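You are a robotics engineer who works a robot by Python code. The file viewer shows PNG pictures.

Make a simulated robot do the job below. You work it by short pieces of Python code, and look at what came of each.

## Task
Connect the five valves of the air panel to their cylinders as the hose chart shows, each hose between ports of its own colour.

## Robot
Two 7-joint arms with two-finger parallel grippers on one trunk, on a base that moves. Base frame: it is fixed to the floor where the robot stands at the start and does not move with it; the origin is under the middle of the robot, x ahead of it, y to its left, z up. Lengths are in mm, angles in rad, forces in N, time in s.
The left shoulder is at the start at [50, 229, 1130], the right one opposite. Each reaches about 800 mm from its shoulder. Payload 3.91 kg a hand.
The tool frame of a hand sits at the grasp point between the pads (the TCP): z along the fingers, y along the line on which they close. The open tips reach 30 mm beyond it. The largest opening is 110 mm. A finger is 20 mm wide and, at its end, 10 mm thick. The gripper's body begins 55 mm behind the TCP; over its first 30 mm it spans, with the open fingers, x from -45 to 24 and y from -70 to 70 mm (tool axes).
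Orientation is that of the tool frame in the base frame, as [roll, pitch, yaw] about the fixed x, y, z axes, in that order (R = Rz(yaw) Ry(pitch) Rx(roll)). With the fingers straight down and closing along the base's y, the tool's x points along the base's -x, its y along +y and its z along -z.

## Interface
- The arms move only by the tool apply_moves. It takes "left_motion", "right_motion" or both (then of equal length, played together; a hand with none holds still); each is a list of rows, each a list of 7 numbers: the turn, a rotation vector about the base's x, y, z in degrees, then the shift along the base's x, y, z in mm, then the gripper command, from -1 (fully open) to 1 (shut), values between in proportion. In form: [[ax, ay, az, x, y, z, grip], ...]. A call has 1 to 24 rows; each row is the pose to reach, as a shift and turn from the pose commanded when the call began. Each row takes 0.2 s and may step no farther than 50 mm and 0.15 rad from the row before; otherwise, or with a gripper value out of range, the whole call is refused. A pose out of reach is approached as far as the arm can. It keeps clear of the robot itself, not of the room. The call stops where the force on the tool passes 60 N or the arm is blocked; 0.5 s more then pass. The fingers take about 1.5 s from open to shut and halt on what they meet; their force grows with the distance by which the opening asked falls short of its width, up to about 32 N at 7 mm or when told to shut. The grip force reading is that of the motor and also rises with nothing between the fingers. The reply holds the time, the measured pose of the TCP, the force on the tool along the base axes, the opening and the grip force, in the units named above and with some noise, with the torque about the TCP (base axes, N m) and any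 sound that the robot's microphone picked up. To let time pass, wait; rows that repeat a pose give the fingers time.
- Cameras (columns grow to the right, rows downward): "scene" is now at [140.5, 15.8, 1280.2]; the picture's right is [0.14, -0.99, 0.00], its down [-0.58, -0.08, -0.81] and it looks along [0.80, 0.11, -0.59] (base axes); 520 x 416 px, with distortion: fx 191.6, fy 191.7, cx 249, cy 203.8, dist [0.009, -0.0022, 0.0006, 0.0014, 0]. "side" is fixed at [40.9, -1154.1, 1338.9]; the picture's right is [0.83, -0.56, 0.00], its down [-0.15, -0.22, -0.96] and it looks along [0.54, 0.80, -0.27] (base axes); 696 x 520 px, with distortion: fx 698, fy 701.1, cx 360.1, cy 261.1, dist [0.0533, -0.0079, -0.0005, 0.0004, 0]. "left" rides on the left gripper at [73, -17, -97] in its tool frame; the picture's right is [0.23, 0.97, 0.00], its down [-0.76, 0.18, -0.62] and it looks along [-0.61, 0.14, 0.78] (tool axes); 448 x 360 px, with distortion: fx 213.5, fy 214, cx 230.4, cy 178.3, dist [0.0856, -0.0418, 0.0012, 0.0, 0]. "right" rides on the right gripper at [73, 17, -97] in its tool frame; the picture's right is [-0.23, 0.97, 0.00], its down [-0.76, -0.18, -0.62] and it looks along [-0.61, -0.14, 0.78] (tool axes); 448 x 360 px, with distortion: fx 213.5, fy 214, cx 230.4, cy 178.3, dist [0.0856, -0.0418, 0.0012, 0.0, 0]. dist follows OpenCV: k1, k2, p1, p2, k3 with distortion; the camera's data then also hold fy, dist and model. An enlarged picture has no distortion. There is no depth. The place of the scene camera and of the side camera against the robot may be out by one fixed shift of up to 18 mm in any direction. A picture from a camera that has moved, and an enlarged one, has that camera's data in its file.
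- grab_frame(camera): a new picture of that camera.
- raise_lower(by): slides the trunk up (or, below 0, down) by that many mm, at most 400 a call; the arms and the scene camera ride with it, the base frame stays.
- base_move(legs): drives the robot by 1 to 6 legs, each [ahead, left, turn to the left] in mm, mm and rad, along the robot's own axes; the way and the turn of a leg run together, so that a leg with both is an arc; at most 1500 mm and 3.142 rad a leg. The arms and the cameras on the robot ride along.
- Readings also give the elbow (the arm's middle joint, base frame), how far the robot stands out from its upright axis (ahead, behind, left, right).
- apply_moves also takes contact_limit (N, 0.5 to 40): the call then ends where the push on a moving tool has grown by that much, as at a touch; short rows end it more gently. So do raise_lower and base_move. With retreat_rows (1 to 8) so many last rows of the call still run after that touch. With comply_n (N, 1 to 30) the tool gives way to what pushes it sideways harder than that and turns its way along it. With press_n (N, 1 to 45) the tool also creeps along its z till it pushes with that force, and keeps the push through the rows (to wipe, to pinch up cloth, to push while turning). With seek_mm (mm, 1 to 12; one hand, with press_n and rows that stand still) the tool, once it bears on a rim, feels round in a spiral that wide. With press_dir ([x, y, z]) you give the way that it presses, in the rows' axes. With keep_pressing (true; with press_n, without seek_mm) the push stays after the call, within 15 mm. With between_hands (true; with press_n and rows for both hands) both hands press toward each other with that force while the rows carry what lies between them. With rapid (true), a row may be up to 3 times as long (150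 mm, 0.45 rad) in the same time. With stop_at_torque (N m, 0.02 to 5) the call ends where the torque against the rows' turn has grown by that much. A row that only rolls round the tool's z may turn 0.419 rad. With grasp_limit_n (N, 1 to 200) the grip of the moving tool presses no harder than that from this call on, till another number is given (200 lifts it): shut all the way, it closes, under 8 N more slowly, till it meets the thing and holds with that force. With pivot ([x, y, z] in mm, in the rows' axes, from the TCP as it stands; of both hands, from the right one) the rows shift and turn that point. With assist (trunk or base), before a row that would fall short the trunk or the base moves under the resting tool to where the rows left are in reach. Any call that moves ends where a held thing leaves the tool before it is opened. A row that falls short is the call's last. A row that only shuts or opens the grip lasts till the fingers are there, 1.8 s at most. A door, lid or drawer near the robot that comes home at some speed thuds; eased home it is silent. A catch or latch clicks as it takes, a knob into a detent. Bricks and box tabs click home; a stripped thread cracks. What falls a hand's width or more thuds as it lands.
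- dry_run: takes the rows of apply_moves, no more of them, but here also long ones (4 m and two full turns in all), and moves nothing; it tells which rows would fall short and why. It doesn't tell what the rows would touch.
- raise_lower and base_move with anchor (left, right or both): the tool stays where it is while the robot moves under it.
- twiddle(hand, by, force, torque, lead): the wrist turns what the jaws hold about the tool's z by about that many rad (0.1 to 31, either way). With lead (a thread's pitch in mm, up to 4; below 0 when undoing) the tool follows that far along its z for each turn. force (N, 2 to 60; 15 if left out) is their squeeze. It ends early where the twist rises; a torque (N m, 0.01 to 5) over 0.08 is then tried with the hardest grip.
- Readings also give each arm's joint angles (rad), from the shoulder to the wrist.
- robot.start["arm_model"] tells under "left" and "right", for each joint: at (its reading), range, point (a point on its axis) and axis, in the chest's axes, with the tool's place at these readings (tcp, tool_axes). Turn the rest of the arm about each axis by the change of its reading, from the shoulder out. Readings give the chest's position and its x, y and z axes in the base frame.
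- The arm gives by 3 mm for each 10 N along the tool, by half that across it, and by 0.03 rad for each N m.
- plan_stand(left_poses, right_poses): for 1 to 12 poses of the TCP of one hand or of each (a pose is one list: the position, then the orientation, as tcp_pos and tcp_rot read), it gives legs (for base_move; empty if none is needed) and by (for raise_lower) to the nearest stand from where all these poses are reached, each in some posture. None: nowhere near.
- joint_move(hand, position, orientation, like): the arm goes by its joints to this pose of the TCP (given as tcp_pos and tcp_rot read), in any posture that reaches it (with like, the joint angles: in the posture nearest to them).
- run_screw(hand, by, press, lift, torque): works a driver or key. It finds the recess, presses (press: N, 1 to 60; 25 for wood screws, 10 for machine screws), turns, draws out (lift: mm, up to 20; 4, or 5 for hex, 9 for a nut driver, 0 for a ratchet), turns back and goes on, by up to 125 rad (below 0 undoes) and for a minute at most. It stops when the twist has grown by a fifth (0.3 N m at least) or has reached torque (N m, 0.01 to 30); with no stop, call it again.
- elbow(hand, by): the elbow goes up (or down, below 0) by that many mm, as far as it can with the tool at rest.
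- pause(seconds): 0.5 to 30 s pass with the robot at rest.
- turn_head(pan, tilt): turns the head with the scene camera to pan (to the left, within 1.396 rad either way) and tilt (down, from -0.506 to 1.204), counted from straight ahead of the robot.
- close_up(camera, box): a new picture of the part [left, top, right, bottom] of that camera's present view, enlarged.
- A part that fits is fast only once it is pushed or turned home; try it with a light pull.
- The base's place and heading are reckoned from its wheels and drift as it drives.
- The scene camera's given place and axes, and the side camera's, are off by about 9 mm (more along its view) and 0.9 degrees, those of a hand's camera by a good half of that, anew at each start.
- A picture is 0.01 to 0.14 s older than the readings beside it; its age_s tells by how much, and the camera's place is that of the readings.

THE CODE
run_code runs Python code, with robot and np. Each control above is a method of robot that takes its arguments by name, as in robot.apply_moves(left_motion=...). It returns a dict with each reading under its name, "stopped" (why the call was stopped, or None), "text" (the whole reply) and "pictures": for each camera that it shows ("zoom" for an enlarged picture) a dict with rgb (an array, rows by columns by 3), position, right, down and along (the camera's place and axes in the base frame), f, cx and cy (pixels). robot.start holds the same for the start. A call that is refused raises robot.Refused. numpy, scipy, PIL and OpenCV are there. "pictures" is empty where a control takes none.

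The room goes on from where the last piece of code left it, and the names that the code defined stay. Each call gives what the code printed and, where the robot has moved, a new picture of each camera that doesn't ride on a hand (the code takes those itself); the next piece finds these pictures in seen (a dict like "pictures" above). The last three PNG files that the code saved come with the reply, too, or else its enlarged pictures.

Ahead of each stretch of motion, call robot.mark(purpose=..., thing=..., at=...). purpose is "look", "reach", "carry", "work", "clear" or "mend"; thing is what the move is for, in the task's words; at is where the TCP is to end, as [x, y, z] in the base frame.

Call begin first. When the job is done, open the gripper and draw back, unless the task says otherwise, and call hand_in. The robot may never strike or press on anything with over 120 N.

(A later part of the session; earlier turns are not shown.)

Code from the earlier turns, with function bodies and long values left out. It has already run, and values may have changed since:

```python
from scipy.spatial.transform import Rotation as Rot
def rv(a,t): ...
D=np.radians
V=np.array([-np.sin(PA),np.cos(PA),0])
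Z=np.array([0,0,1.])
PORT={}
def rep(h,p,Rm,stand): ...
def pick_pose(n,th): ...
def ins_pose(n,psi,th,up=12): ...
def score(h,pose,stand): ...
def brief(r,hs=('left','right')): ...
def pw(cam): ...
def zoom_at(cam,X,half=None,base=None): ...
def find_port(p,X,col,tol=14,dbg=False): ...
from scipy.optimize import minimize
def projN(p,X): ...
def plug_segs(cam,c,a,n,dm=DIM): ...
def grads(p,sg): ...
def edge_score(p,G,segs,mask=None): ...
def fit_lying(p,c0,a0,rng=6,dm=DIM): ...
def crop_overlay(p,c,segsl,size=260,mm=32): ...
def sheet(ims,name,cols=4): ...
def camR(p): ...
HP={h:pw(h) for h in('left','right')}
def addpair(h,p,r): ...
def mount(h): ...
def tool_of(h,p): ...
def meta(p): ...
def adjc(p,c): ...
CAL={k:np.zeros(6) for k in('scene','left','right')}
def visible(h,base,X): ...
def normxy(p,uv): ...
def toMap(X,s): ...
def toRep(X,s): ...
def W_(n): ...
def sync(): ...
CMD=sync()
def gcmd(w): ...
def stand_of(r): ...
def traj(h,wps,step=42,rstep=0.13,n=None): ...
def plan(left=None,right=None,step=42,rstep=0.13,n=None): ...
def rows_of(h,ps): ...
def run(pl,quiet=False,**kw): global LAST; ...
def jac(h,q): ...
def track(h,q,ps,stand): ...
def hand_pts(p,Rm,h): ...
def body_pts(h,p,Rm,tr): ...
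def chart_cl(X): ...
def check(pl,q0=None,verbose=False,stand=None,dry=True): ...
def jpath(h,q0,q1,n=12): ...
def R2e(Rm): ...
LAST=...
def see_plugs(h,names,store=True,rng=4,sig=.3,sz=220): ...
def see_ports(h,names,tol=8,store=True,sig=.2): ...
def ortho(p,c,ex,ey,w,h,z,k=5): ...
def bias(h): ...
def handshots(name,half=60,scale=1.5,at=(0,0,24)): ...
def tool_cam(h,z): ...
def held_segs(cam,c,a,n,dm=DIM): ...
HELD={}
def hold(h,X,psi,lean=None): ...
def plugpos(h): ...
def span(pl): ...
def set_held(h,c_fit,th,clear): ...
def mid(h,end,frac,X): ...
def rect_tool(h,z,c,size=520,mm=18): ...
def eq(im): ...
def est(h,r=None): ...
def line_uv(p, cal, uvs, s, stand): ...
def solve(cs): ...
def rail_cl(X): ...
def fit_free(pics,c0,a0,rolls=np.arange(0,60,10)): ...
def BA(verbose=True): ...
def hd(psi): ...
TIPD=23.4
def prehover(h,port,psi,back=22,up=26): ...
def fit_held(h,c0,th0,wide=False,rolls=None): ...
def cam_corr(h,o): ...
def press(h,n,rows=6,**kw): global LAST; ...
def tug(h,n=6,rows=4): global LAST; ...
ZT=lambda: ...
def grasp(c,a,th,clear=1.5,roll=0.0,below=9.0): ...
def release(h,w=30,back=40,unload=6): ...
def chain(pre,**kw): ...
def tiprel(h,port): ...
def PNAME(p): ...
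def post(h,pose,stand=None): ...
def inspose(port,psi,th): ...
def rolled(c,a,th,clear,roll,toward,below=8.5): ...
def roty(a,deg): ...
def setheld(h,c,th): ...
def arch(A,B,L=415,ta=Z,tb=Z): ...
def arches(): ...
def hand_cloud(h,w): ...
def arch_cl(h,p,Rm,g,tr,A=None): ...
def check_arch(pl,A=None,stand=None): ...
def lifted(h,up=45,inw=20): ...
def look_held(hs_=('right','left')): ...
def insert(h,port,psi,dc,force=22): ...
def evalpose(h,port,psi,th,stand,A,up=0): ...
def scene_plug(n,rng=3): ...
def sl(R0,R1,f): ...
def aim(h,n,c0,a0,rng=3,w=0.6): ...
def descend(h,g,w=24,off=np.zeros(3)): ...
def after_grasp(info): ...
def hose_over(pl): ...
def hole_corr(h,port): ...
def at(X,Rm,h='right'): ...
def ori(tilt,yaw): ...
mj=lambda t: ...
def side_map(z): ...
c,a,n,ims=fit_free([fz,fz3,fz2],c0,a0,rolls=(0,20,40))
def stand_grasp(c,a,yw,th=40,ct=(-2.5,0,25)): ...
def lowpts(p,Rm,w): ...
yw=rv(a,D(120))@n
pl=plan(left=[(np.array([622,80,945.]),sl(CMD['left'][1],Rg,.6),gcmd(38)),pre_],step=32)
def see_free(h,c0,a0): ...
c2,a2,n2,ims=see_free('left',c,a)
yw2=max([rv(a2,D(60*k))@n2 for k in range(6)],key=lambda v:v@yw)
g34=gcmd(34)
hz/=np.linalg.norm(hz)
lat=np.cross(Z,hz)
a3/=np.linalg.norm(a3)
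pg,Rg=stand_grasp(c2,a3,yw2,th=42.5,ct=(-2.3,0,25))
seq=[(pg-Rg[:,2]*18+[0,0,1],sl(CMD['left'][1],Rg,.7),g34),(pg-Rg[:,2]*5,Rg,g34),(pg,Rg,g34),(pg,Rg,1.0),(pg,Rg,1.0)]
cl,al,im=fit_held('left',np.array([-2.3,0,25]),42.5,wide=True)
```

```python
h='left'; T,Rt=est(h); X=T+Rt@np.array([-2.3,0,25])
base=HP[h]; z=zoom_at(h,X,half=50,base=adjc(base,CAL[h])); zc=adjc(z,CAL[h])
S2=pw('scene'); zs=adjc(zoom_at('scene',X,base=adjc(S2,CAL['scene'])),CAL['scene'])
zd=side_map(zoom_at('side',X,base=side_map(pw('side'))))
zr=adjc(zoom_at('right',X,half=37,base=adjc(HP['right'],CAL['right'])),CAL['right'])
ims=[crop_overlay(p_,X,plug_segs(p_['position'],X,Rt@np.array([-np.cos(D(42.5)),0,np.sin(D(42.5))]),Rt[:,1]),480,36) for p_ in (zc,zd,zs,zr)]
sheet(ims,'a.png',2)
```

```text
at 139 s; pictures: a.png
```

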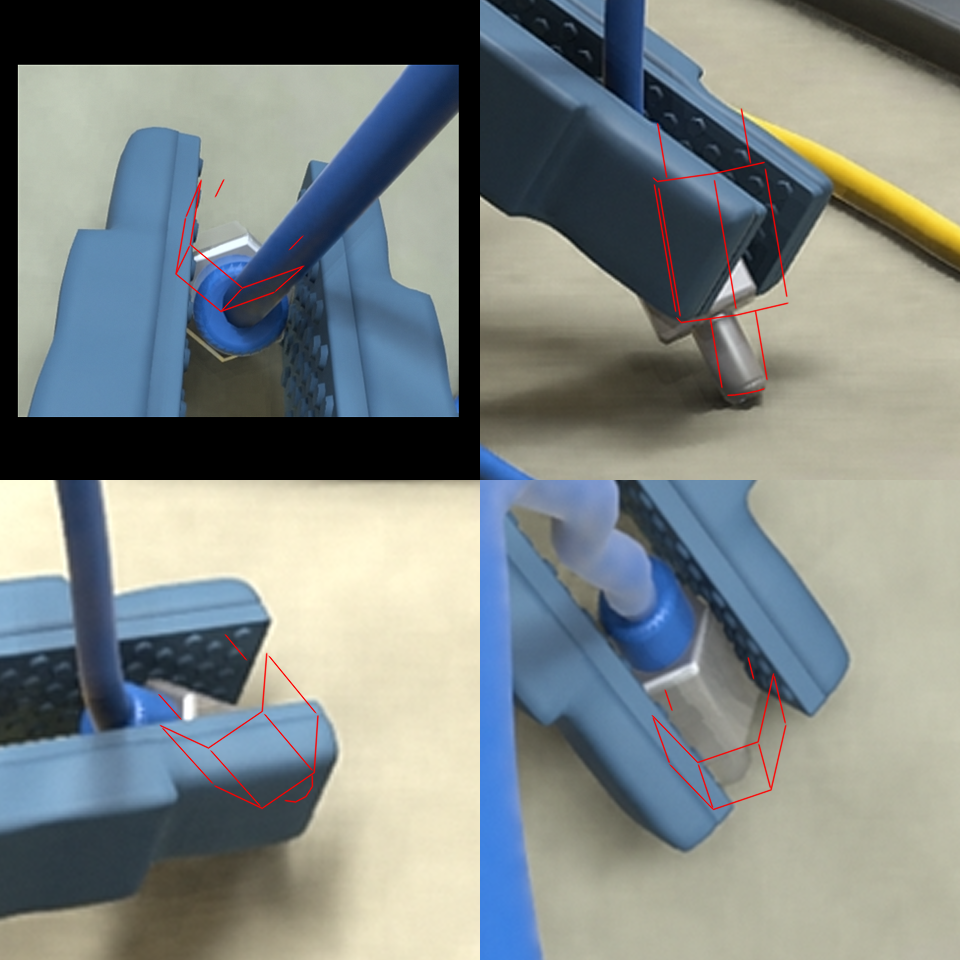

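```python
a0=Rt@np.array([-np.cos(D(62)),0,np.sin(D(62))]); c0=T+Rt@np.array([-6,0,21])
c4,a4,n4,ims=fit_free([zc,zd,zr],c0,a0,rolls=[0,20,40]); print('tool',Rt.T@(c4-T),Rt.T@a4,np.degrees(np.arctan2((Rt.T@a4)[2],-(Rt.T@a4)[0])),'tip',c4+a4*TIPD,'before',c2+a2*TIPD)
sheet(ims,'b.png',3)
print(est('right')[0],CMD['right'][0],LAST['right_wrist_force'],LAST['right_gripper_width']); look_held(('right',))
```

```text
fit [606.2   0.3 870.3] [0.198, -0.455, -0.868] [0.79, -0.45, 0.42] offs [-1.3  0.7  0.   0.2] -7.2703963260153195
tool [-8.5 -0.6 18.5] [-0.5 -0.   0.8] 58.04089088423773 tip [610.9 -10.3 850. ] before [610.  -13.6 850.3]
[ 628.   -79.1 1263.5] [ 627.5  -79.  1262.4] [0.0, -0.6, 0.4] 16.7
 held r c [-0.8 -0.3 30.9] tilt 39.0 yaw -0.0 roll 0.0 score 3.7 tip [-18.9  -0.3  45.7]
at 139 s; pictures: b.png, a.png
```

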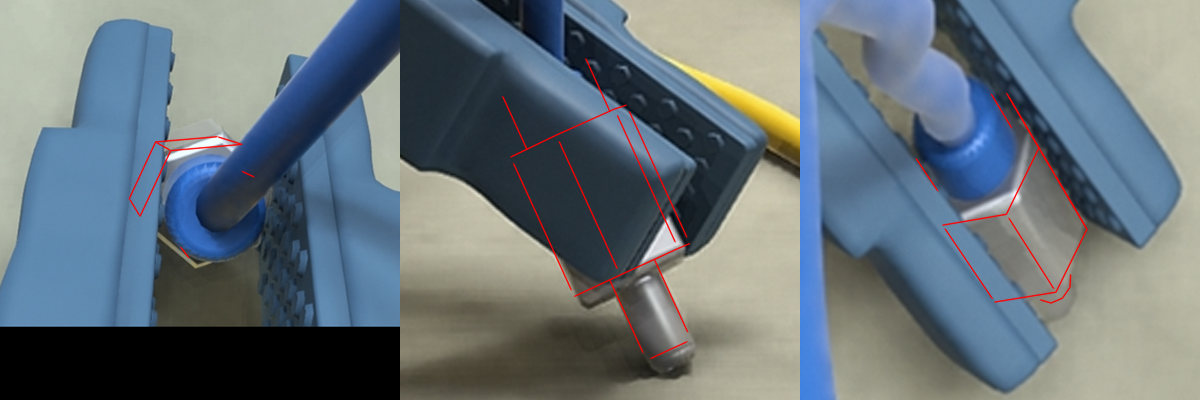

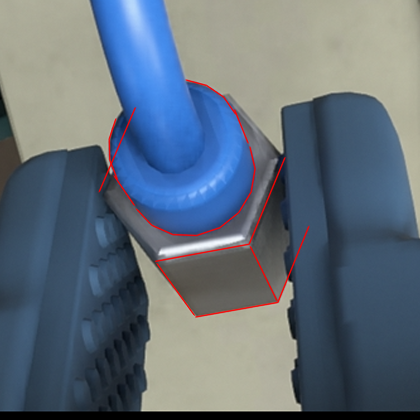

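```python
robot.mark(purpose='mend',thing='stand the blue plug upright for a better grip',at=CMD['left'][0].round().tolist())
pL,RL=CMD['left']; pR,RR=CMD['right']; g=gcmd(23)
r=run({'left':[(pL,RL,g)]*4,'right':[(pR+[0,0,z],RR,1.0) for z in(1.5,3.5,5,5)]})
def views(h,X):
    base=HP[h]; z=zoom_at(h,X,half=55,base=adjc(base,CAL[h])); zc=adjc(z,CAL[h])
    zd=side_map(zoom_at('side',X,base=side_map(pw('side')))); o='right' if h=='left' else 'left'
    zr=adjc(zoom_at(o,X,half=37,base=adjc(HP[o],CAL[o])),CAL[o]); return [zc,zd,zr]
Vw=views('left',X); sheet([crop_overlay(p_,X,plug_segs(p_['position'],X,Rt@np.array([-np.cos(D(42.5)),0,np.sin(D(42.5))]),Rt[:,1]),450,32) for p_ in Vw],'a.png',3)
```

```text
t 139.7 stopped: None | base [288.7, -108.4, 0.06] chest [287.1, -106.8, 1238.2]
  l [600.1, 11.2, 886.5] F [0.4, -0.5, 0.0] w 23.1 g 0.0 q [0.31, 1.08, -1.2, 2.16, -2.68, 0.19, 0.43] E [364.7, 391.9, 1082.6]
  r [629.3, -79.2, 1267.4] F [-0.2, -0.8, -0.2] w 16.7 g 32.1 q [1.95, 0.32, -1.28, 1.77, -1.1, 1.71, -0.02] E [631.4, -395.3, 1357.1]
   ["left joints allow a turn about the tool's z of: [3.665, -4.014]", "right joints allow a turn about the tool's z of: [3.84, -2.967]"]
   err l [ 0.6 -0.8  0.6] [0.07, -0.11, 0.1]
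   err r [-0.2 -1.1  2.6] [0.14, 0.48, 0.12]
at 140 s; pictures: scene, side, a.png
```

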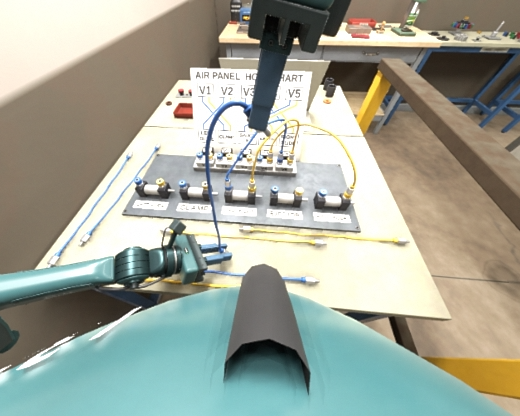

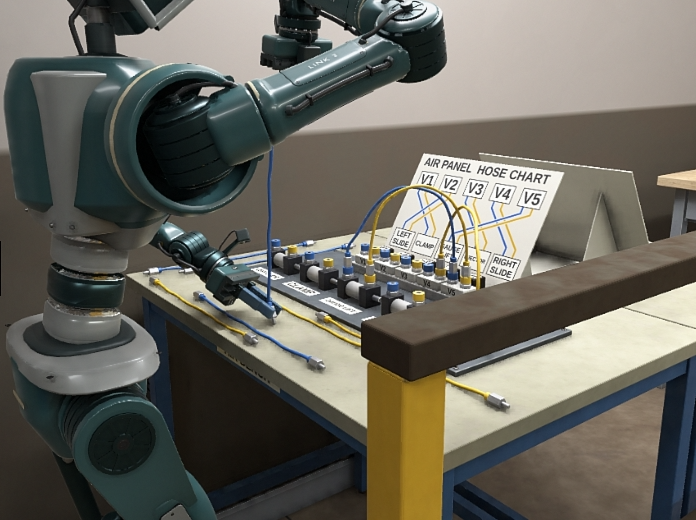

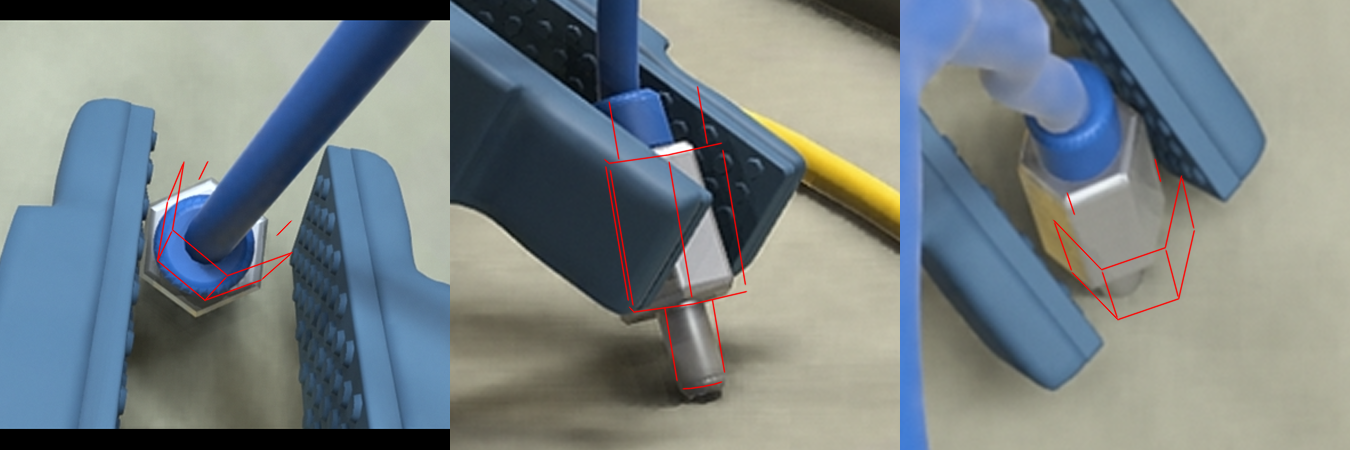

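```python
pR,RR=CMD['right']
r=run({'right':[(pR+np.array([-2,-6,5.])*f,RR,1.0) for f in(.3,.7,1,1,1)]})
Vw=views('left',X); sheet([crop_overlay(p_,X,plug_segs(p_['position'],X,Rt@np.array([-np.cos(D(42.5)),0,np.sin(D(42.5))]),Rt[:,1]),450,32) for p_ in Vw],'a.png',3)
```

```text
t 140.9 stopped: None | base [288.7, -108.3, 0.06] chest [287.1, -106.8, 1238.1]
  r [627.2, -84.6, 1272.1] F [0.4, 0.2, -0.7] w 16.7 g 32.2 q [1.96, 0.34, -1.26, 1.78, -1.09, 1.72, -0.02] E [630.0, -399.4, 1359.6]
   ["right joints allow a turn about the tool's z of: [3.84, -2.967]"]
   err r [ 1.6 -0.9  1.4] [0.07, 0.35, 0.25]
at 141 s; pictures: scene, side, a.png
```

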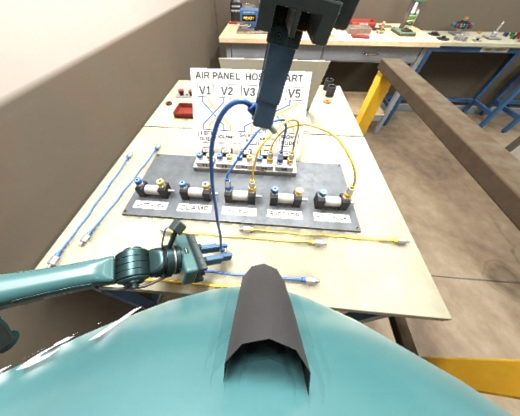

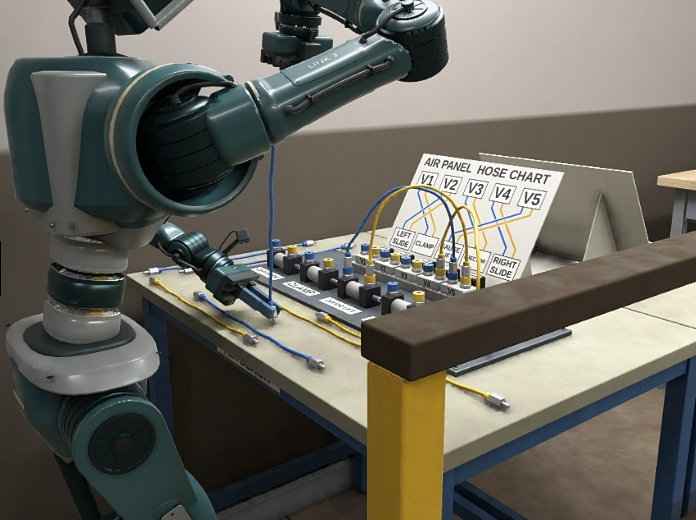

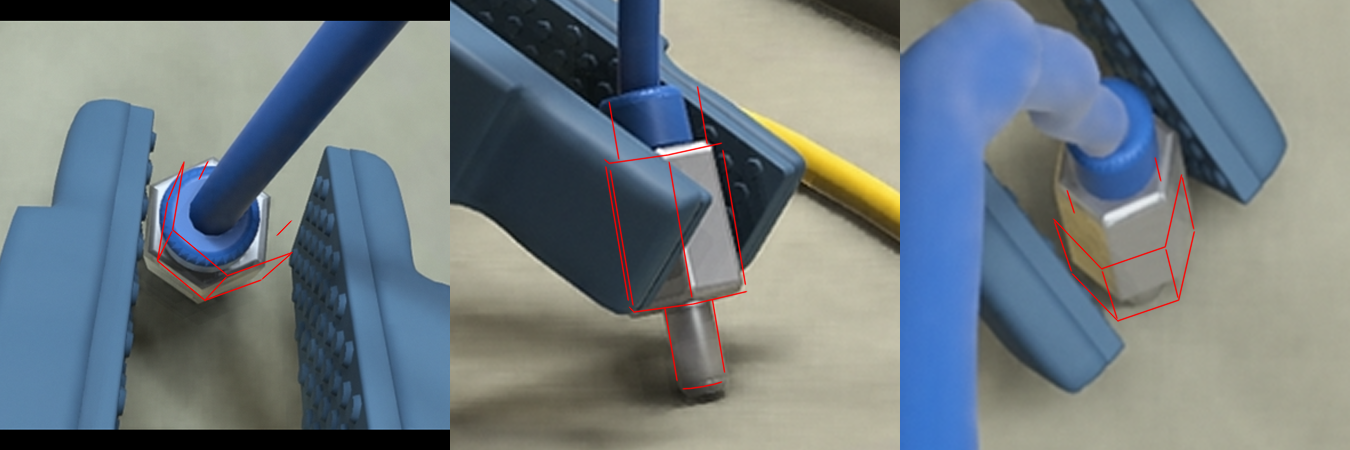

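```python
T,Rt=est('left')
a0=Rt@np.array([-np.cos(D(49)),0,np.sin(D(49))]); c0=T+Rt@np.array([-3.5,-2,23])
c4,a4,n4,ims=fit_free(Vw,c0,a0,rolls=[0,20,40]); at_=Rt.T@a4; print('tool',Rt.T@(c4-T),at_,np.degrees(np.arctan2(at_[2],-at_[0])),'tip',c4+a4*TIPD)
sheet(ims,'b.png',3)
```

```text
fit [612.4  -4.2 871.3] [0.032, -0.47, -0.882] [0.08, -0.88, 0.47] offs [ 0.1 -0.4  0.8  1. ] -11.632047352351053
tool [-3.8 -2.5 24.3] [-0.6  0.1  0.8] 52.40197202093201 tip [613.2 -15.2 850.6]
at 141 s; pictures: b.png
```

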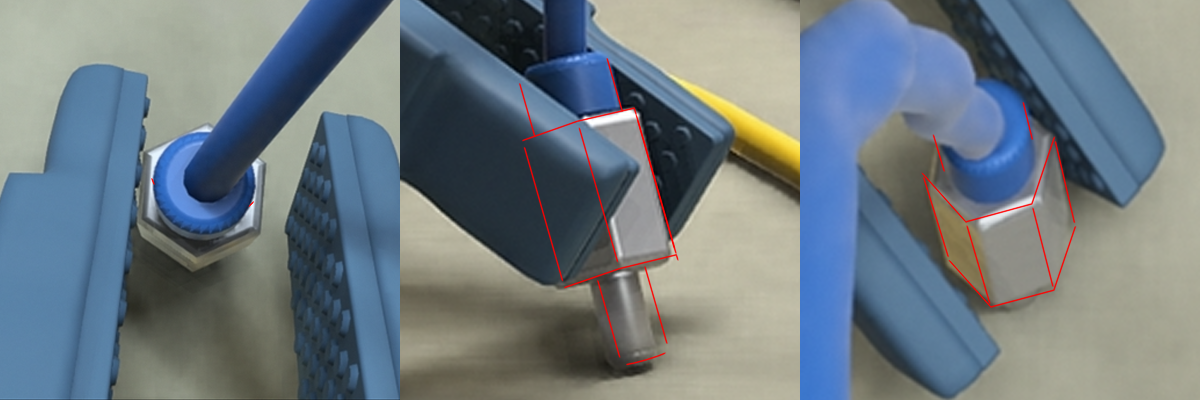

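```python
pR,RR=CMD['right']
r=run({'right':[(pR+np.array([0,-35,0.])*f,RR,1.0) for f in(.15,.5,.85,1,1,1)]})
Vw=views('left',X); sheet([crop_overlay(p_,X,plug_segs(p_['position'],X,Rt@np.array([-np.cos(D(42.5)),0,np.sin(D(42.5))]),Rt[:,1]),450,32) for p_ in Vw],'a.png',3)
```

```text
t 142.2 stopped: None | base [288.7, -108.3, 0.06] chest [287.0, -106.8, 1238.1]
  r [626.3, -120.9, 1272.0] F [-0.6, -0.8, -1.4] w 16.7 g 31.8 q [1.94, 0.44, -1.24, 1.85, -1.07, 1.74, -0.04] E [621.9, -434.5, 1345.8]
   ["right joints allow a turn about the tool's z of: [3.84, -2.967]"]
   err r [ 0.3 -1.5  1.7] [0.11, 0.44, 0.36]
at 142 s; pictures: scene, side, a.png
```

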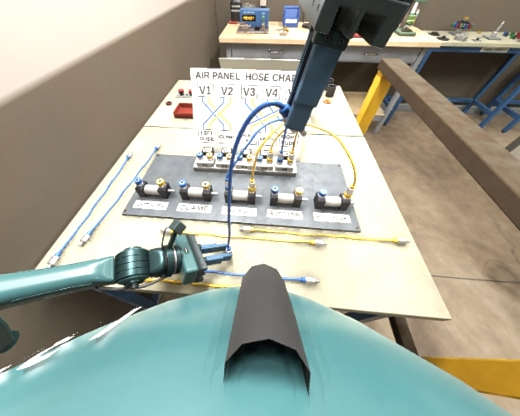

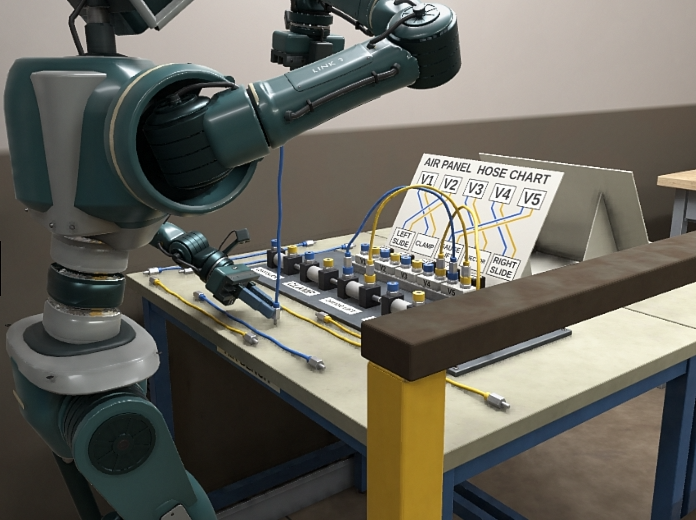

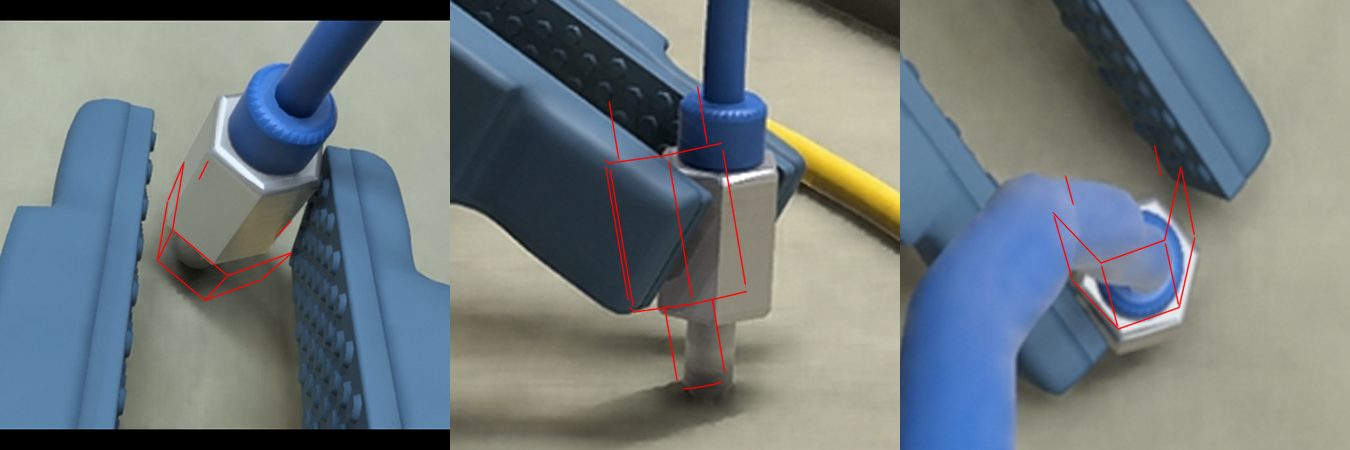

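```python
T,Rt=est('left')
c4,a4,n4,ims=fit_free(Vw,np.array([612.,-15,872.3]),np.array([0.03,0.0,-1]),rolls=[0,20,40]); at_=Rt.T@a4; print('tool',Rt.T@(c4-T),at_,np.degrees(np.arctan2(at_[2],-at_[0])),'tip',c4+a4*TIPD)
sheet(ims,'b.png',3)
yw4=max([rv(a4,D(60*k))@n4 for k in range(6)],key=lambda v:v@Rt[:,1]); print(np.degrees(np.arccos(yw4@Rt[:,1])))
```

```text
fit [613.1 -13.7 875.6] [0.01, 0.022, -1.0] [0.87, -0.49, -0.0] offs [-2.3 -1.4  1.8  2.4] -8.657799929993788
tool [ 2.8  3.5 29.6] [-0.9 -0.2  0.5] 28.607804735371253 tip [613.3 -13.2 852.2]
13.5645000117077
at 142 s; pictures: b.png
```

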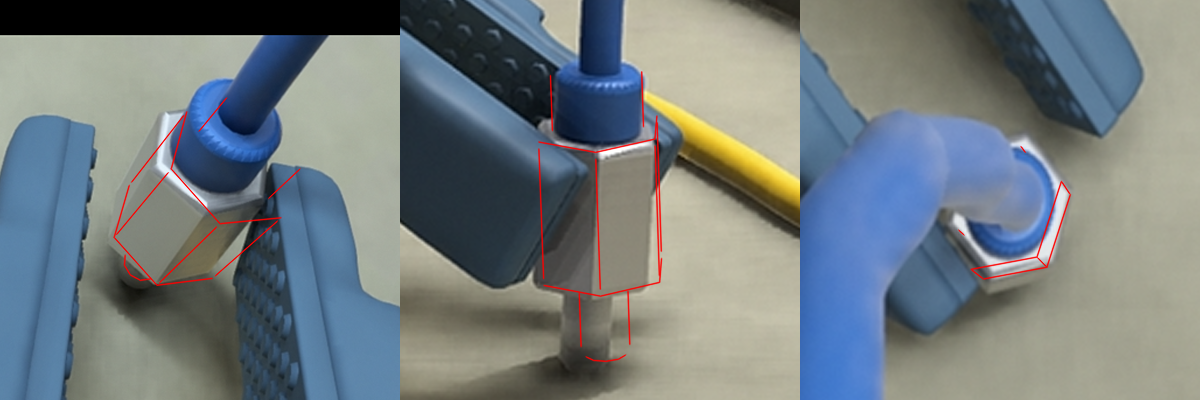

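```python
def fit_stand(pics,tip0,tilts=(0,.2),rolls=(0,20,40)):
    sc_=[p['f']/((tip0-p['position'])@p['along']) for p in pics]
    G1=[grads(p,max(1,s*.8)) for p,s in zip(pics,sc_)]; G2=[grads(p,max(.9,s*.3)) for p,s in zip(pics,sc_)]
    def mk(x):
        a=np.array([x[3]/15,x[4]/15,-1]); a/=np.linalg.norm(a); e=np.cross([0,1,0],a); e/=np.linalg.norm(e); return tip0+x[:3]-a*TIPD,a,rv(a,x[5]/9)@e
    def sh(k,x):
        if k==0: return pics[0]
        q=dict(pics[k]); q['position']=q['position']+x[4+2*k]*q['right']+x[5+2*k]*q['down']; return q
    nx=6+2*(len(pics)-1)
    def f(x,G):
        c,a,n=mk(x); return -sum(edge_score(sh(k,x),G[k],plug_segs(p['position'],c,a,n)) for k,p in enumerate(pics))+.03*np.sum(np.array(x[6:])**2)+.1*x[2]**2
    st=[np.r_[0,0,0,15*i,15*j,D(ro)*9,np.zeros(nx-6)] for i in np.arange(-.4,.41,.1) for j in np.arange(-.4,.41,.1) for ro in(0,15,30,45)]
    st.sort(key=lambda x:f(x,G1)); best=None
    for x in st[:6]:
        for G in(G1,G2): s=minimize(f,x,args=(G,),method='Powell',options=dict(xtol=.05,ftol=1e-3,maxfev=500,direc=np.eye(nx)*.4)); x=s.x
        if best is None or s.fun<best.fun: best=s
    x=best.x; c,a,n=mk(x); print('fit',c,a.round(3).tolist(),n.round(2).tolist(),'offs',x[6:],best.fun)
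    return c,a,n,[crop_overlay(sh(k,x),c,plug_segs(p['position'],c,a,n),400,28) for k,p in enumerate(pics)]
c4,a4,n4,ims=fit_stand(Vw,np.array([611.,-13,849.5])); at_=Rt.T@a4; print('tool',Rt.T@(c4-T),at_,np.degrees(np.arctan2(at_[2],-at_[0])),'tip',c4+a4*TIPD)
sheet(ims,'b.png',3)
```

```text
fit [614.9 -13.9 873.8] [-0.087, 0.026, -0.996] [-0.9, 0.43, 0.09] offs [ 0.6 -0.   2.5  3.7] -10.084465281516495
tool [ 2.1  1.8 31.5] [-0.9 -0.1  0.4] 24.96224081144131 tip [612.9 -13.3 850.5]
at 142 s; pictures: b.png
```

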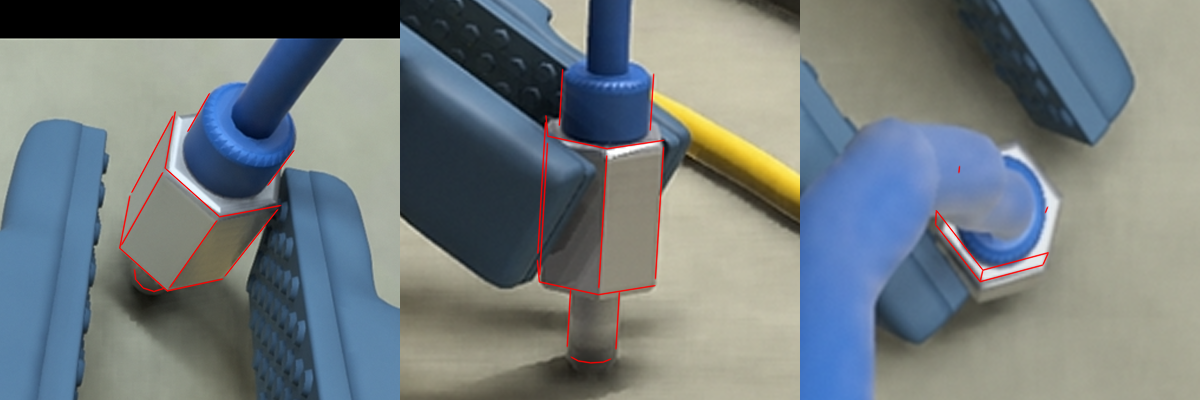

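```python
yw4=max([rv(a4,D(60*k))@n4 for k in range(6)],key=lambda v:v@Rt[:,1])
pg,Rg=stand_grasp(c4-[0,0,.5]+(CMD['left'][0]-T),a4,yw4,th=39,ct=(-2.0,0,25.5)); print(pg,lowpts(pg,Rg,26),np.degrees(Rot.from_matrix(Rg@Rt.T).magnitude()))
p0,R0=CMD['left']; hx=np.array([0,0,27.]); g=gcmd(26)
seq=[((p0+R0@hx)*(1-f)+(pg+Rg@hx)*f-sl(R0,Rg,f)@hx,sl(R0,Rg,f),g) for f in(.2,.55,.88,1)]+[(pg,Rg,1.0)]*2
check({'left':seq},dry=False)
robot.mark(purpose='reach',thing='free plug of the blue hose',at=pg.round().tolist())
r=run({'left':seq})
cl,al,im=fit_held('left',np.array([-2.0,0,25.5]),39,wide=True); sheet([im],'a.png',1)
print('far corner',(np.array([-10,0,30])-cl)@al)
```

```text
[606.1   1.5 891.8] (np.float64(14.0), np.float64(43.8), array([623., 100., 893.])) 16.152112939783557
rows 6 arm-arm 232@3
 l err 0.0 margin 0.22(j5@0) wall 57 rail 548 chart 135 chest 89 lowest 881 q_end [0.51, 1.01, -1.28, 2.24, -2.56, 0.6, 0.32] E [ 401.4  382.7 1083.5]
t 144.0 stopped: None | base [288.7, -108.4, 0.06] chest [287.1, -106.9, 1237.8]
  l [606.1, 1.7, 892.9] F [-0.8, -0.2, 0.4] w 15.0 g 31.5 q [0.44, 1.0, -1.2, 2.25, -2.53, 0.62, 0.26] E [392.2, 376.2, 1077.7]
   ["left joints allow a turn about the tool's z of: [3.84, -3.84]"]
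   err l [-1.2  0.4  0.9] [-0.1, -0.01, 0.01]
 held l c [-1.7  0.2 29.4] tilt 31.6 yaw -0.6 roll 29.0 score 3.89 tip [-21.6  -0.1  41.6]
far corner 7.427615047345337
at 144 s; pictures: scene, side, a.png
```

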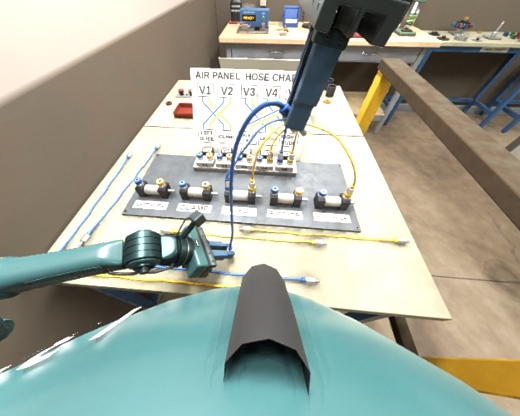

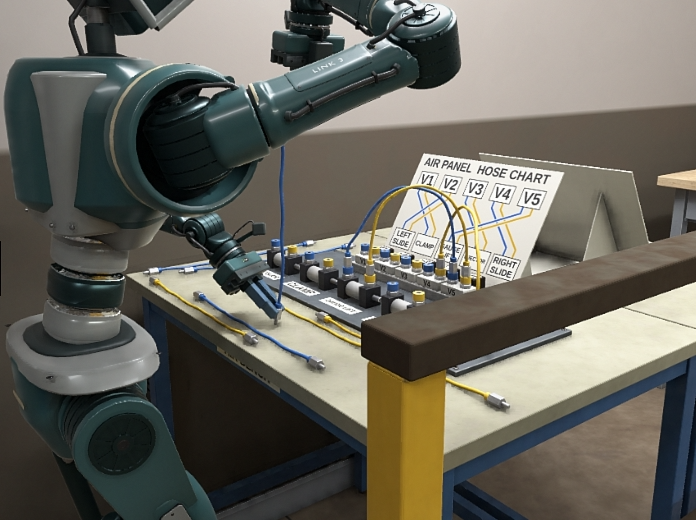

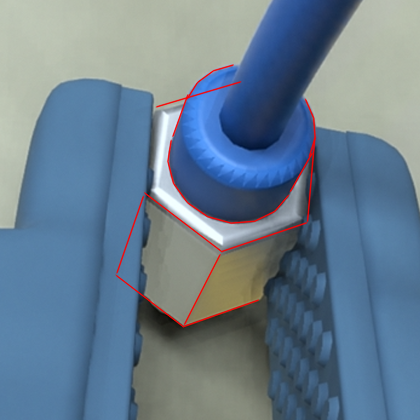

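```python
T,Rt=est('left'); cw=T+Rt@cl; print('hex z',cw, 'tip z',(cw+Rt@al*TIPD)[2],ZT())
zd=side_map(zoom_at('side',cw,base=side_map(pw('side'))))
sheet([crop_overlay(zd,cw,plug_segs(zd['position'],cw,Rt@al,Rt[:,1]),450,30)],'a.png',1)
setheld('left',cl[[0,2]],31.6); setheld('right',(-0.4,30.4),38.5)
A=arches(); st=stand_of(LAST)
for psi in(-60,-63,-66,-69,-72,-75):
    e=evalpose('left','V4b',psi,31.6,st,A); print(psi,None if e is None else (e[0].round(2).tolist(),e[1],round(e[2])))
for psi in(15,25,35,40,45,50):
    e=evalpose('right','RSb',psi,38.5,st,A); print(psi,None if e is None else (e[0].round(2).tolist(),e[1],round(e[2])))
print({k:W_(k).round().tolist() for k in PORT})
```

```text
hex z [615.9 -15.7 871.6] tip z 848.650852282174 848.748472518869
-60 ([1.25, 0.36, -1.62, 0.95, -0.8, 0.46, -1.11], (24, 'fing', 'V4y-RSy'), 83)
-63 ([1.26, 0.34, -1.62, 0.88, -0.71, 0.54, -1.23], (24, 'fing', 'V4y-RSy'), 83)
-66 ([1.26, 0.31, -1.62, 0.81, -0.64, 0.62, -1.32], (25, 'fing', 'V4y-RSy'), 83)
-69 ([1.26, 0.28, -1.62, 0.72, -0.59, 0.71, -1.4], (26, 'fing', 'V4y-RSy'), 82)
-72 ([1.27, 0.24, -1.62, 0.62, -0.54, 0.8, -1.48], (26, 'fing', 'V4y-RSy'), 82)
-75 ([1.27, 0.18, -1.62, 0.49, -0.51, 0.91, -1.55], (27, 'fing', 'V4y-RSy'), 78)
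15 None
25 ([1.1, 1.06, -1.58, 2.0, -2.74, 0.63, 1.05], (24, 'body', 'V4y-RSy'), 148)
35 ([1.14, 1.09, -1.6, 1.93, -2.46, 0.44, 0.68], (13, 'body', 'V4y-RSy'), 148)
40 ([1.16, 1.1, -1.61, 1.89, -2.21, 0.37, 0.39], (9, 'body', 'V4y-RSy'), 148)
45 ([1.18, 1.1, -1.62, 1.84, -1.89, 0.34, 0.03], (5, 'body', 'V4y-RSy'), 148)
50 ([1.2, 1.09, -1.63, 1.79, -1.55, 0.35, -0.35], (2, 'body', 'V4y-RSy'), 148)
{'V1b': [940.0, 161.0, 925.0], 'V1y': [942.0, 125.0, 925.0], 'V2b': [944.0, 89.0, 925.0], 'V2y': [947.0, 53.0, 925.0], 'V3b': [949.0, 17.0, 925.0], 'V3y': [952.0, -19.0, 925.0], 'V4b': [954.0, -55.0, 925.0], 'V4y': [956.0, -91.0, 925.0], 'V5b': [959.0, -127.0, 925.0], 'V5y': [961.0, -163.0, 925.0], 'LSb': [785.0, 316.0, 925.0], 'LSy': [790.0, 242.0, 925.0], 'CLb': [795.0, 171.0, 925.0], 'CLy': [799.0, 97.0, 925.0], 'GLb': [804.0, 26.0, 925.0], 'GLy': [809.0, -47.0, 925.0], 'EJb': [814.0, -118.0, 925.0], 'EJy': [818.0, -192.0, 925.0], 'RSb': [823.0, -263.0, 925.0], 'RSy': [828.0, -337.0, 925.0]}
at 144 s; pictures: a.png
```

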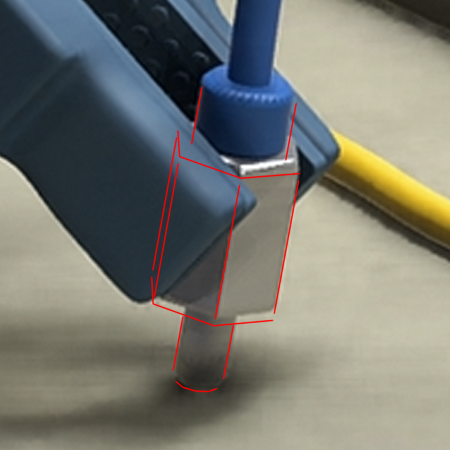

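```python
pv,pc='V4b','RSb'; psL,psR=-66,30
eL=hold('left',W_(pv)+[0,0,TIPD+18],psL); eR=hold('right',[800,-255,1090],psR)
WL=[lifted('left',40,5),mid('left',eL,.3,[660,55,1000]),mid('left',eL,.6,[760,115,1085]),mid('left',eL,.9,[870,115,1095]),hold('left',[930,65,1055],psL),hold('left',W_(pv)+V*35+[0,0,72],psL),eL]
WR=[mid('right',eR,.1,[635,-125,1245]),mid('right',eR,.3,[690,-130,1245]),mid('right',eR,.55,[760,-140,1235]),mid('right',eR,.8,[795,-185,1190]),eR]
pl=plan(left=WL,right=WR,step=34,rstep=.11)
check(pl); check_arch(pl); span(pl); hose_over(pl)
for (p,Rm,g),(p2,R2,g2) in zip(pl['left'],pl['right']): print((p+Rm@HELD['left'][0]).round(),(p2+R2@HELD['right'][0]).round())
```

```text
rows 21 arm-arm 195@2
 l err 0.2 margin 0.12(j4@2) wall 22 rail 491 chart 99 chest 84 lowest 915 q_end [1.08, 0.31, -1.06, 0.9, -1.33, 0.81, -1.02] E [ 588.3  217.3 1104.3]
 r err 0.0 margin 0.28(j6@0) wall 565 rail 80 chart 135 chest 119 lowest 1116 q_end [1.43, 1.2, -1.45, 2.22, -2.15, 0.83, 0.7] E [ 498.  -605.5 1221.1]
 dry: every row is in reach
 arch l [162, 163, 157, 143, 132, 124, 120, 119, 121, 116, 104, 99, 103, 103, 98, 93, 72, 50, 39, 31, 25] (25, 'fing', 'V4y-RSy')
 arch r [248, 246, 240, 229, 216, 205, 194, 182, 172, 163, 156, 148, 141, 137, 130, 113, 98, 83, 70, 58, 53] (53, 'fing', 'V4y-RSy')
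 hose need [413, 384, 361, 348, 341, 333, 326, 322, 320, 321, 324, 331, 343, 353, 356, 356, 351, 344, 336, 330, 328]
 hose above arches ['-', '-', '-', '-', '-', '-', '-', '-', '-', '-', 315, 229, 195, 166, 138, 113, 92, 74, 49, 22, 10]
[617. -16. 885.] [ 627. -118. 1243.]
[618. -16. 918.] [ 632. -124. 1245.]
[625.  -2. 947.] [ 641. -126. 1245.]
[637.  21. 969.] [ 656. -128. 1245.]
[651.  44. 988.] [ 674. -129. 1245.]
[ 668.   63. 1011.] [ 691. -130. 1245.]
[ 686.   80. 1033.] [ 708. -132. 1244.]
[ 707.   96. 1055.] [ 726. -133. 1242.]
[ 732.  109. 1074.] [ 742. -136. 1240.]
[ 763.  115. 1085.] [ 756. -139. 1236.]
[ 796.  115. 1090.] [ 767. -144. 1232.]
[ 830.  115. 1093.] [ 777. -152. 1223.]
[ 864.  115. 1095.] [ 786. -164. 1212.]
[ 894.  106. 1088.] [ 793. -176. 1200.]
[ 916.   86. 1071.] [ 795. -188. 1186.]
[ 931.   62. 1053.] [ 796. -202. 1169.]
[ 941.   35. 1035.] [ 797. -214. 1152.]
[ 948.    8. 1017.] [ 798. -227. 1134.]
[952. -19. 997.] [ 799. -239. 1116.]
[954. -45. 976.] [ 800. -250. 1098.]
[954. -55. 966.] [ 800. -255. 1090.]
at 144 s; pictures: scene, side
```

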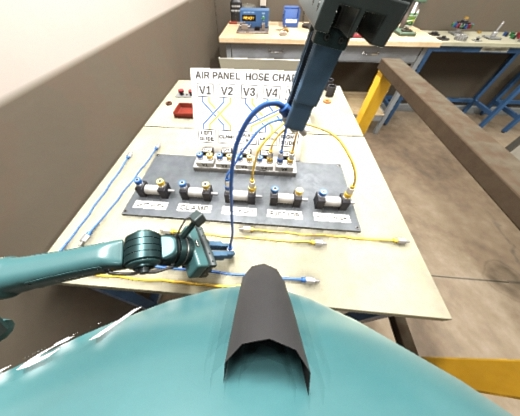

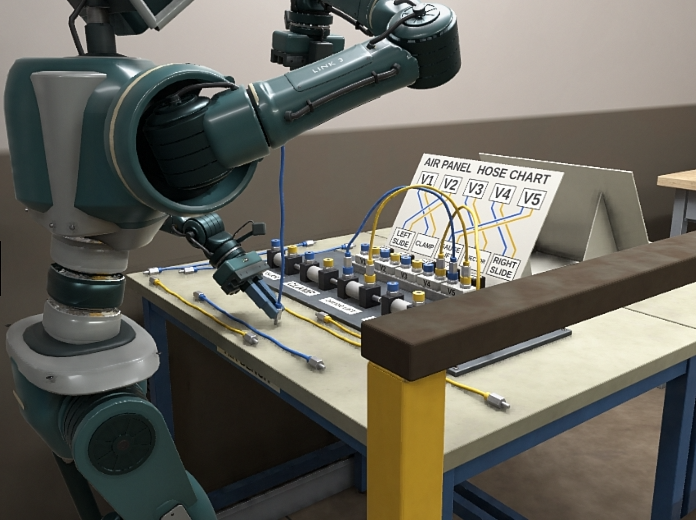

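```python
robot.mark(purpose='carry',thing='blue hose to V4 and RIGHT SLIDE',at=eL[0].round().tolist())
r=run(pl)
o=look_held(); 
dc,im=hole_corr('left',pv); sheet([im],'b.png',1)
```

```text
t 148.6 stopped: None | base [288.7, -108.3, 0.06] chest [287.4, -107.2, 1238.5]
  l [944.7, -32.9, 982.8] F [0.0, 0.5, -1.0] w 15.0 g 32.1 q [1.07, 0.3, -1.03, 0.89, -1.35, 0.82, -1.03] E [588.9, 216.9, 1103.8]
  r [780.2, -268.9, 1111.8] F [0.5, 0.6, -0.5] w 16.7 g 32.4 q [1.38, 1.2, -1.39, 2.22, -2.14, 0.85, 0.68] E [495.9, -607.6, 1216.6]
   ["left joints allow a turn about the tool's z of: [1.92, -4.189]", "right joints allow a turn about the tool's z of: [2.443, -3.84]"]
   err l [ 0.7 -0.3  0.2] [0.01, 0.02, 0.16]
   err r [-0.2 -1.5  2. ] [0.08, 0.15, 0.31]
 held r c [-1.3 -0.  31.3] tilt 34.5 yaw 1.3 roll 5.0 score 3.88 tip [-20.6   0.5  44.6]
 held l c [-1.6  0.1 29.3] tilt 31.7 yaw -0.8 roll 29.0 score 3.87 tip [-21.5  -0.2  41.6]
 hole corr [-1.7 -0.7  0. ] score 5.37 reading corr [-1.2 -0.2]
at 149 s; pictures: scene, side, a.png, b.png
```

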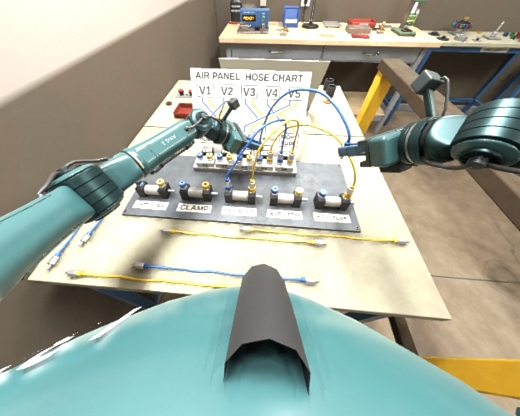

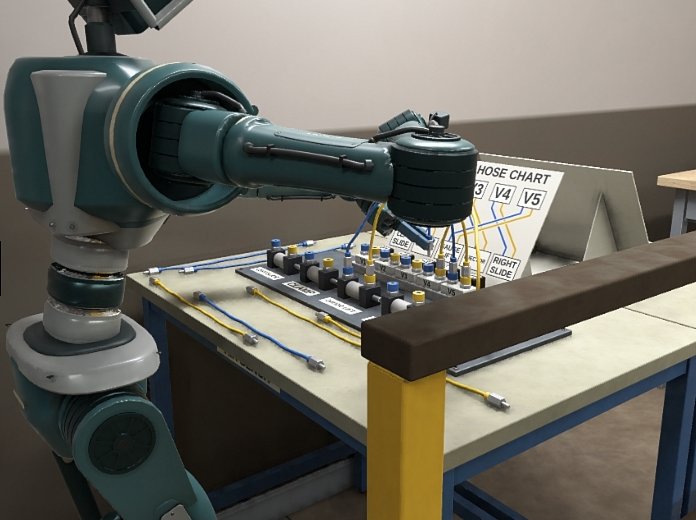

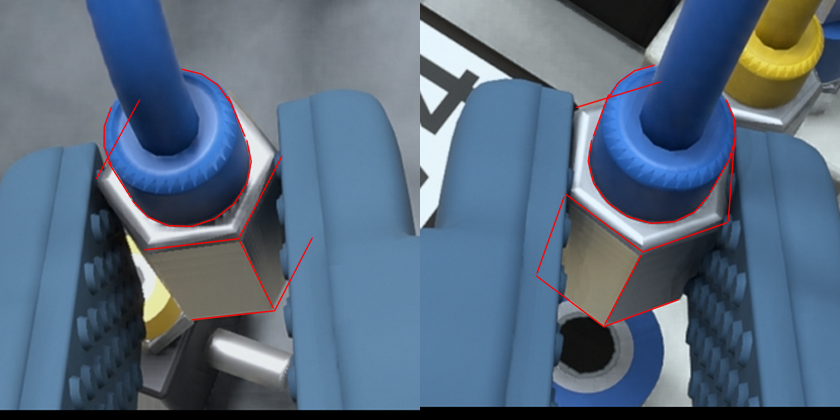

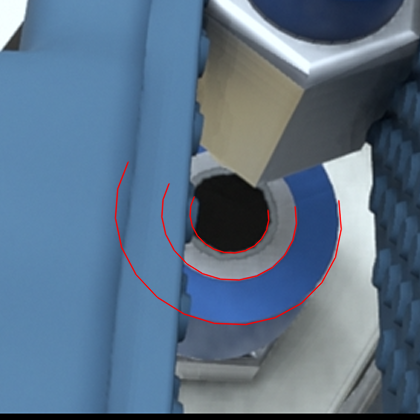

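```python
ok=insert('left',pv,psL,dc); print(ok)
o=look_held()
```

```text
t 150.6 stopped: stopped in row 6 (left hand): the force on the tool changed by as much as was asked; the commanded pose now lies on the row's line, as far along as the tool got | base [288.7, -108.4, 0.06] chest [287.6, -107.2, 1238.4]
  l [942.5, -34.0, 962.0] F [1.3, 0.2, -0.4] w 15.0 g 31.7 q [1.04, 0.28, -1.02, 0.86, -1.34, 0.8, -1.09] E [586.9, 209.5, 1093.0]
   ["left joints allow a turn about the tool's z of: [1.92, -4.189]", "stopped in row 6 (left hand): the force on the tool changed by as much as was asked; the commanded pose now lies on the row's line, as far along as the tool got"]
   err l [ 2.3 -0.4  6.6] [-0.31, -0.33, 0.31]
 tip rel [ 0.4 -0.9 -2.5]
ON THE RIM
False
 held r c [-0.5 -0.2 30. ] tilt 35.4 yaw -0.3 roll 3.0 score 4.03 tip [-19.6  -0.3  43.5]
 held l c [-1.4  0.2 29.1] tilt 32.1 yaw -0.7 roll 29.0 score 3.67 tip [-21.2  -0.1  41.5]
at 151 s; pictures: scene, side, a.png
```

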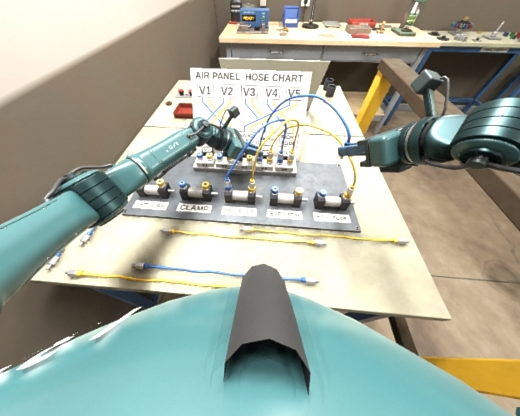

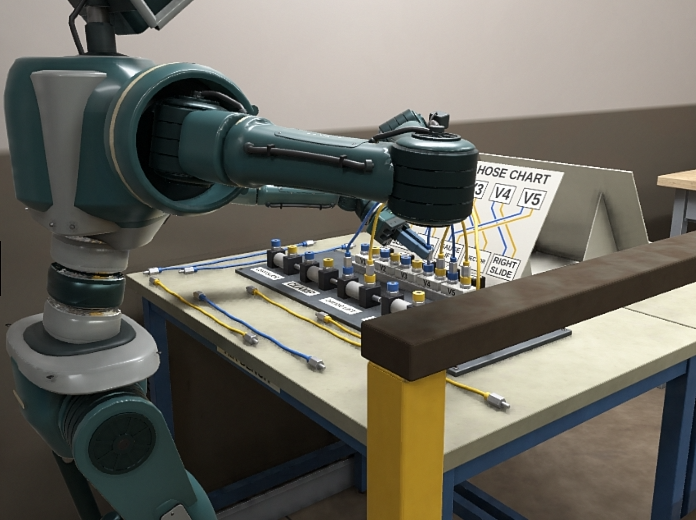

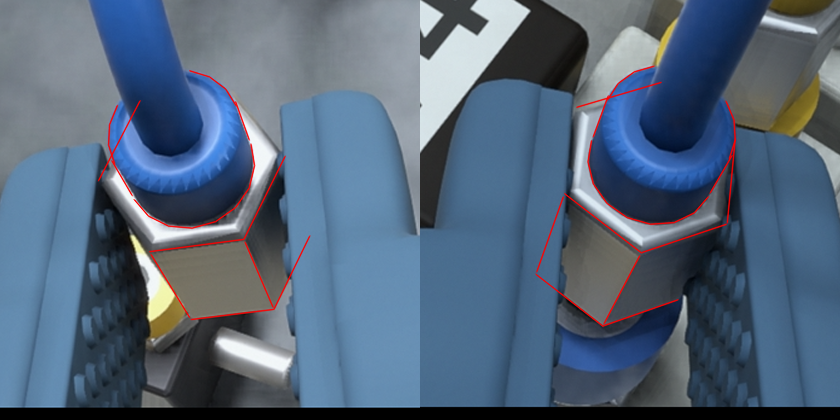

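```python
zd=side_map(zoom_at('side',W_(pv),base=side_map(pw('side')))); S2=pw('scene'); zs=adjc(zoom_at('scene',W_(pv),base=adjc(S2,CAL['scene'])),CAL['scene'])
sheet([crop_overlay(p_,W_(pv)+[0,0,8],[],500,30) for p_ in(zd,zs)],'a.png',2)
```

```text
at 151 s; pictures: a.png
```

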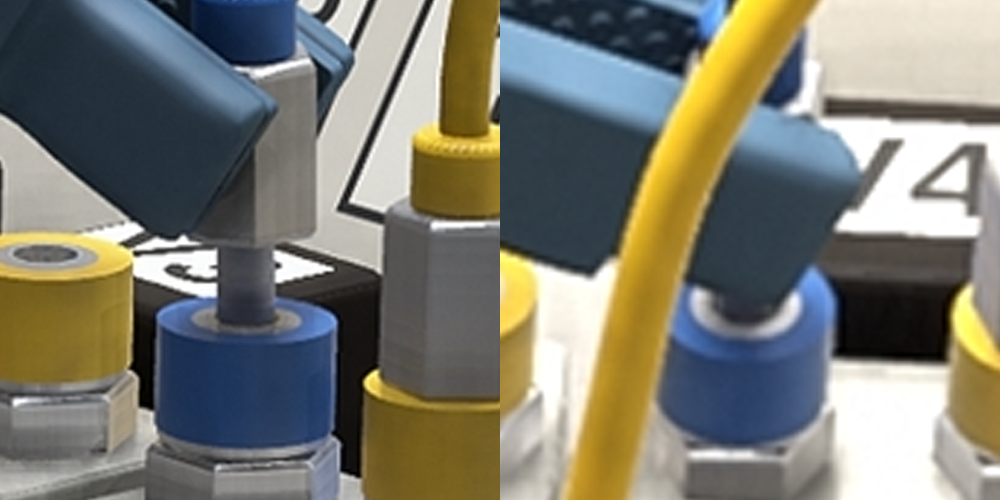

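```python
def finish(h,port,force=22):
    r=press(h,force,rows=7); t=tiprel(h,port); print(' tip rel',t)
    if 'snap' not in r['text']: print('NO SNAP'); return False
    r=tug(h,5,3); t=tiprel(h,port); print(' tip rel',t); return t[2]<-10
def insert(h,port,psi,dc,force=22):
    P=W_(port)+dc; z0=tiprel(h,port)[2]
    robot.mark(purpose='work',thing='push the plug home in port '+PNAME(port),at=hold(h,P+[0,0,11],psi)[0].round().tolist())
    zs=list(np.linspace(z0,-9,int(np.ceil((z0+9)/5))+1)[1:])
    r=run({h:[hold(h,P+[0,0,TIPD+z],psi) for z in zs]},contact_limit=6,quiet=True)
    t=tiprel(h,port); print(' tip rel',t)
    if t[2]>-2.0: print('ON THE RIM'); return False
    return finish(h,port,force)
ok=finish('left',pv); print(ok)
o=look_held(('right',))
```

```text
t 152.3 stopped: None | base [288.7, -108.3, 0.06] chest [286.4, -107.7, 1238.3]
  l [942.4, -34.4, 950.0] F [-1.5, 2.4, 18.4] w 15.0 g 32.4 q [1.02, 0.25, -1.0, 0.8, -1.31, 0.81, -1.17] E [587.4, 203.1, 1085.7]
   ["left joints allow a turn about the tool's z of: [1.745, -4.363]", 'heard: snap']
 tip rel [  0.2  -1.5 -13.8]
t 153.3 stopped: None | base [288.8, -108.4, 0.06] chest [289.7, -107.2, 1238.3]
  l [943.3, -35.7, 951.9] F [4.6, -2.4, -7.3] w 15.0 g 32.1 q [1.03, 0.27, -1.03, 0.83, -1.34, 0.8, -1.11] E [585.2, 206.6, 1092.4]
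   ["left joints allow a turn about the tool's z of: [1.92, -4.189]"]
   rose 0.9
 tip rel [ -0.   -1.2 -13.6]
True
 held r c [-0.7 -0.3 30.3] tilt 35.1 yaw -0.1 roll 4.0 score 3.99 tip [-19.8  -0.3  43.8]
at 153 s; pictures: scene, side, a.png
```

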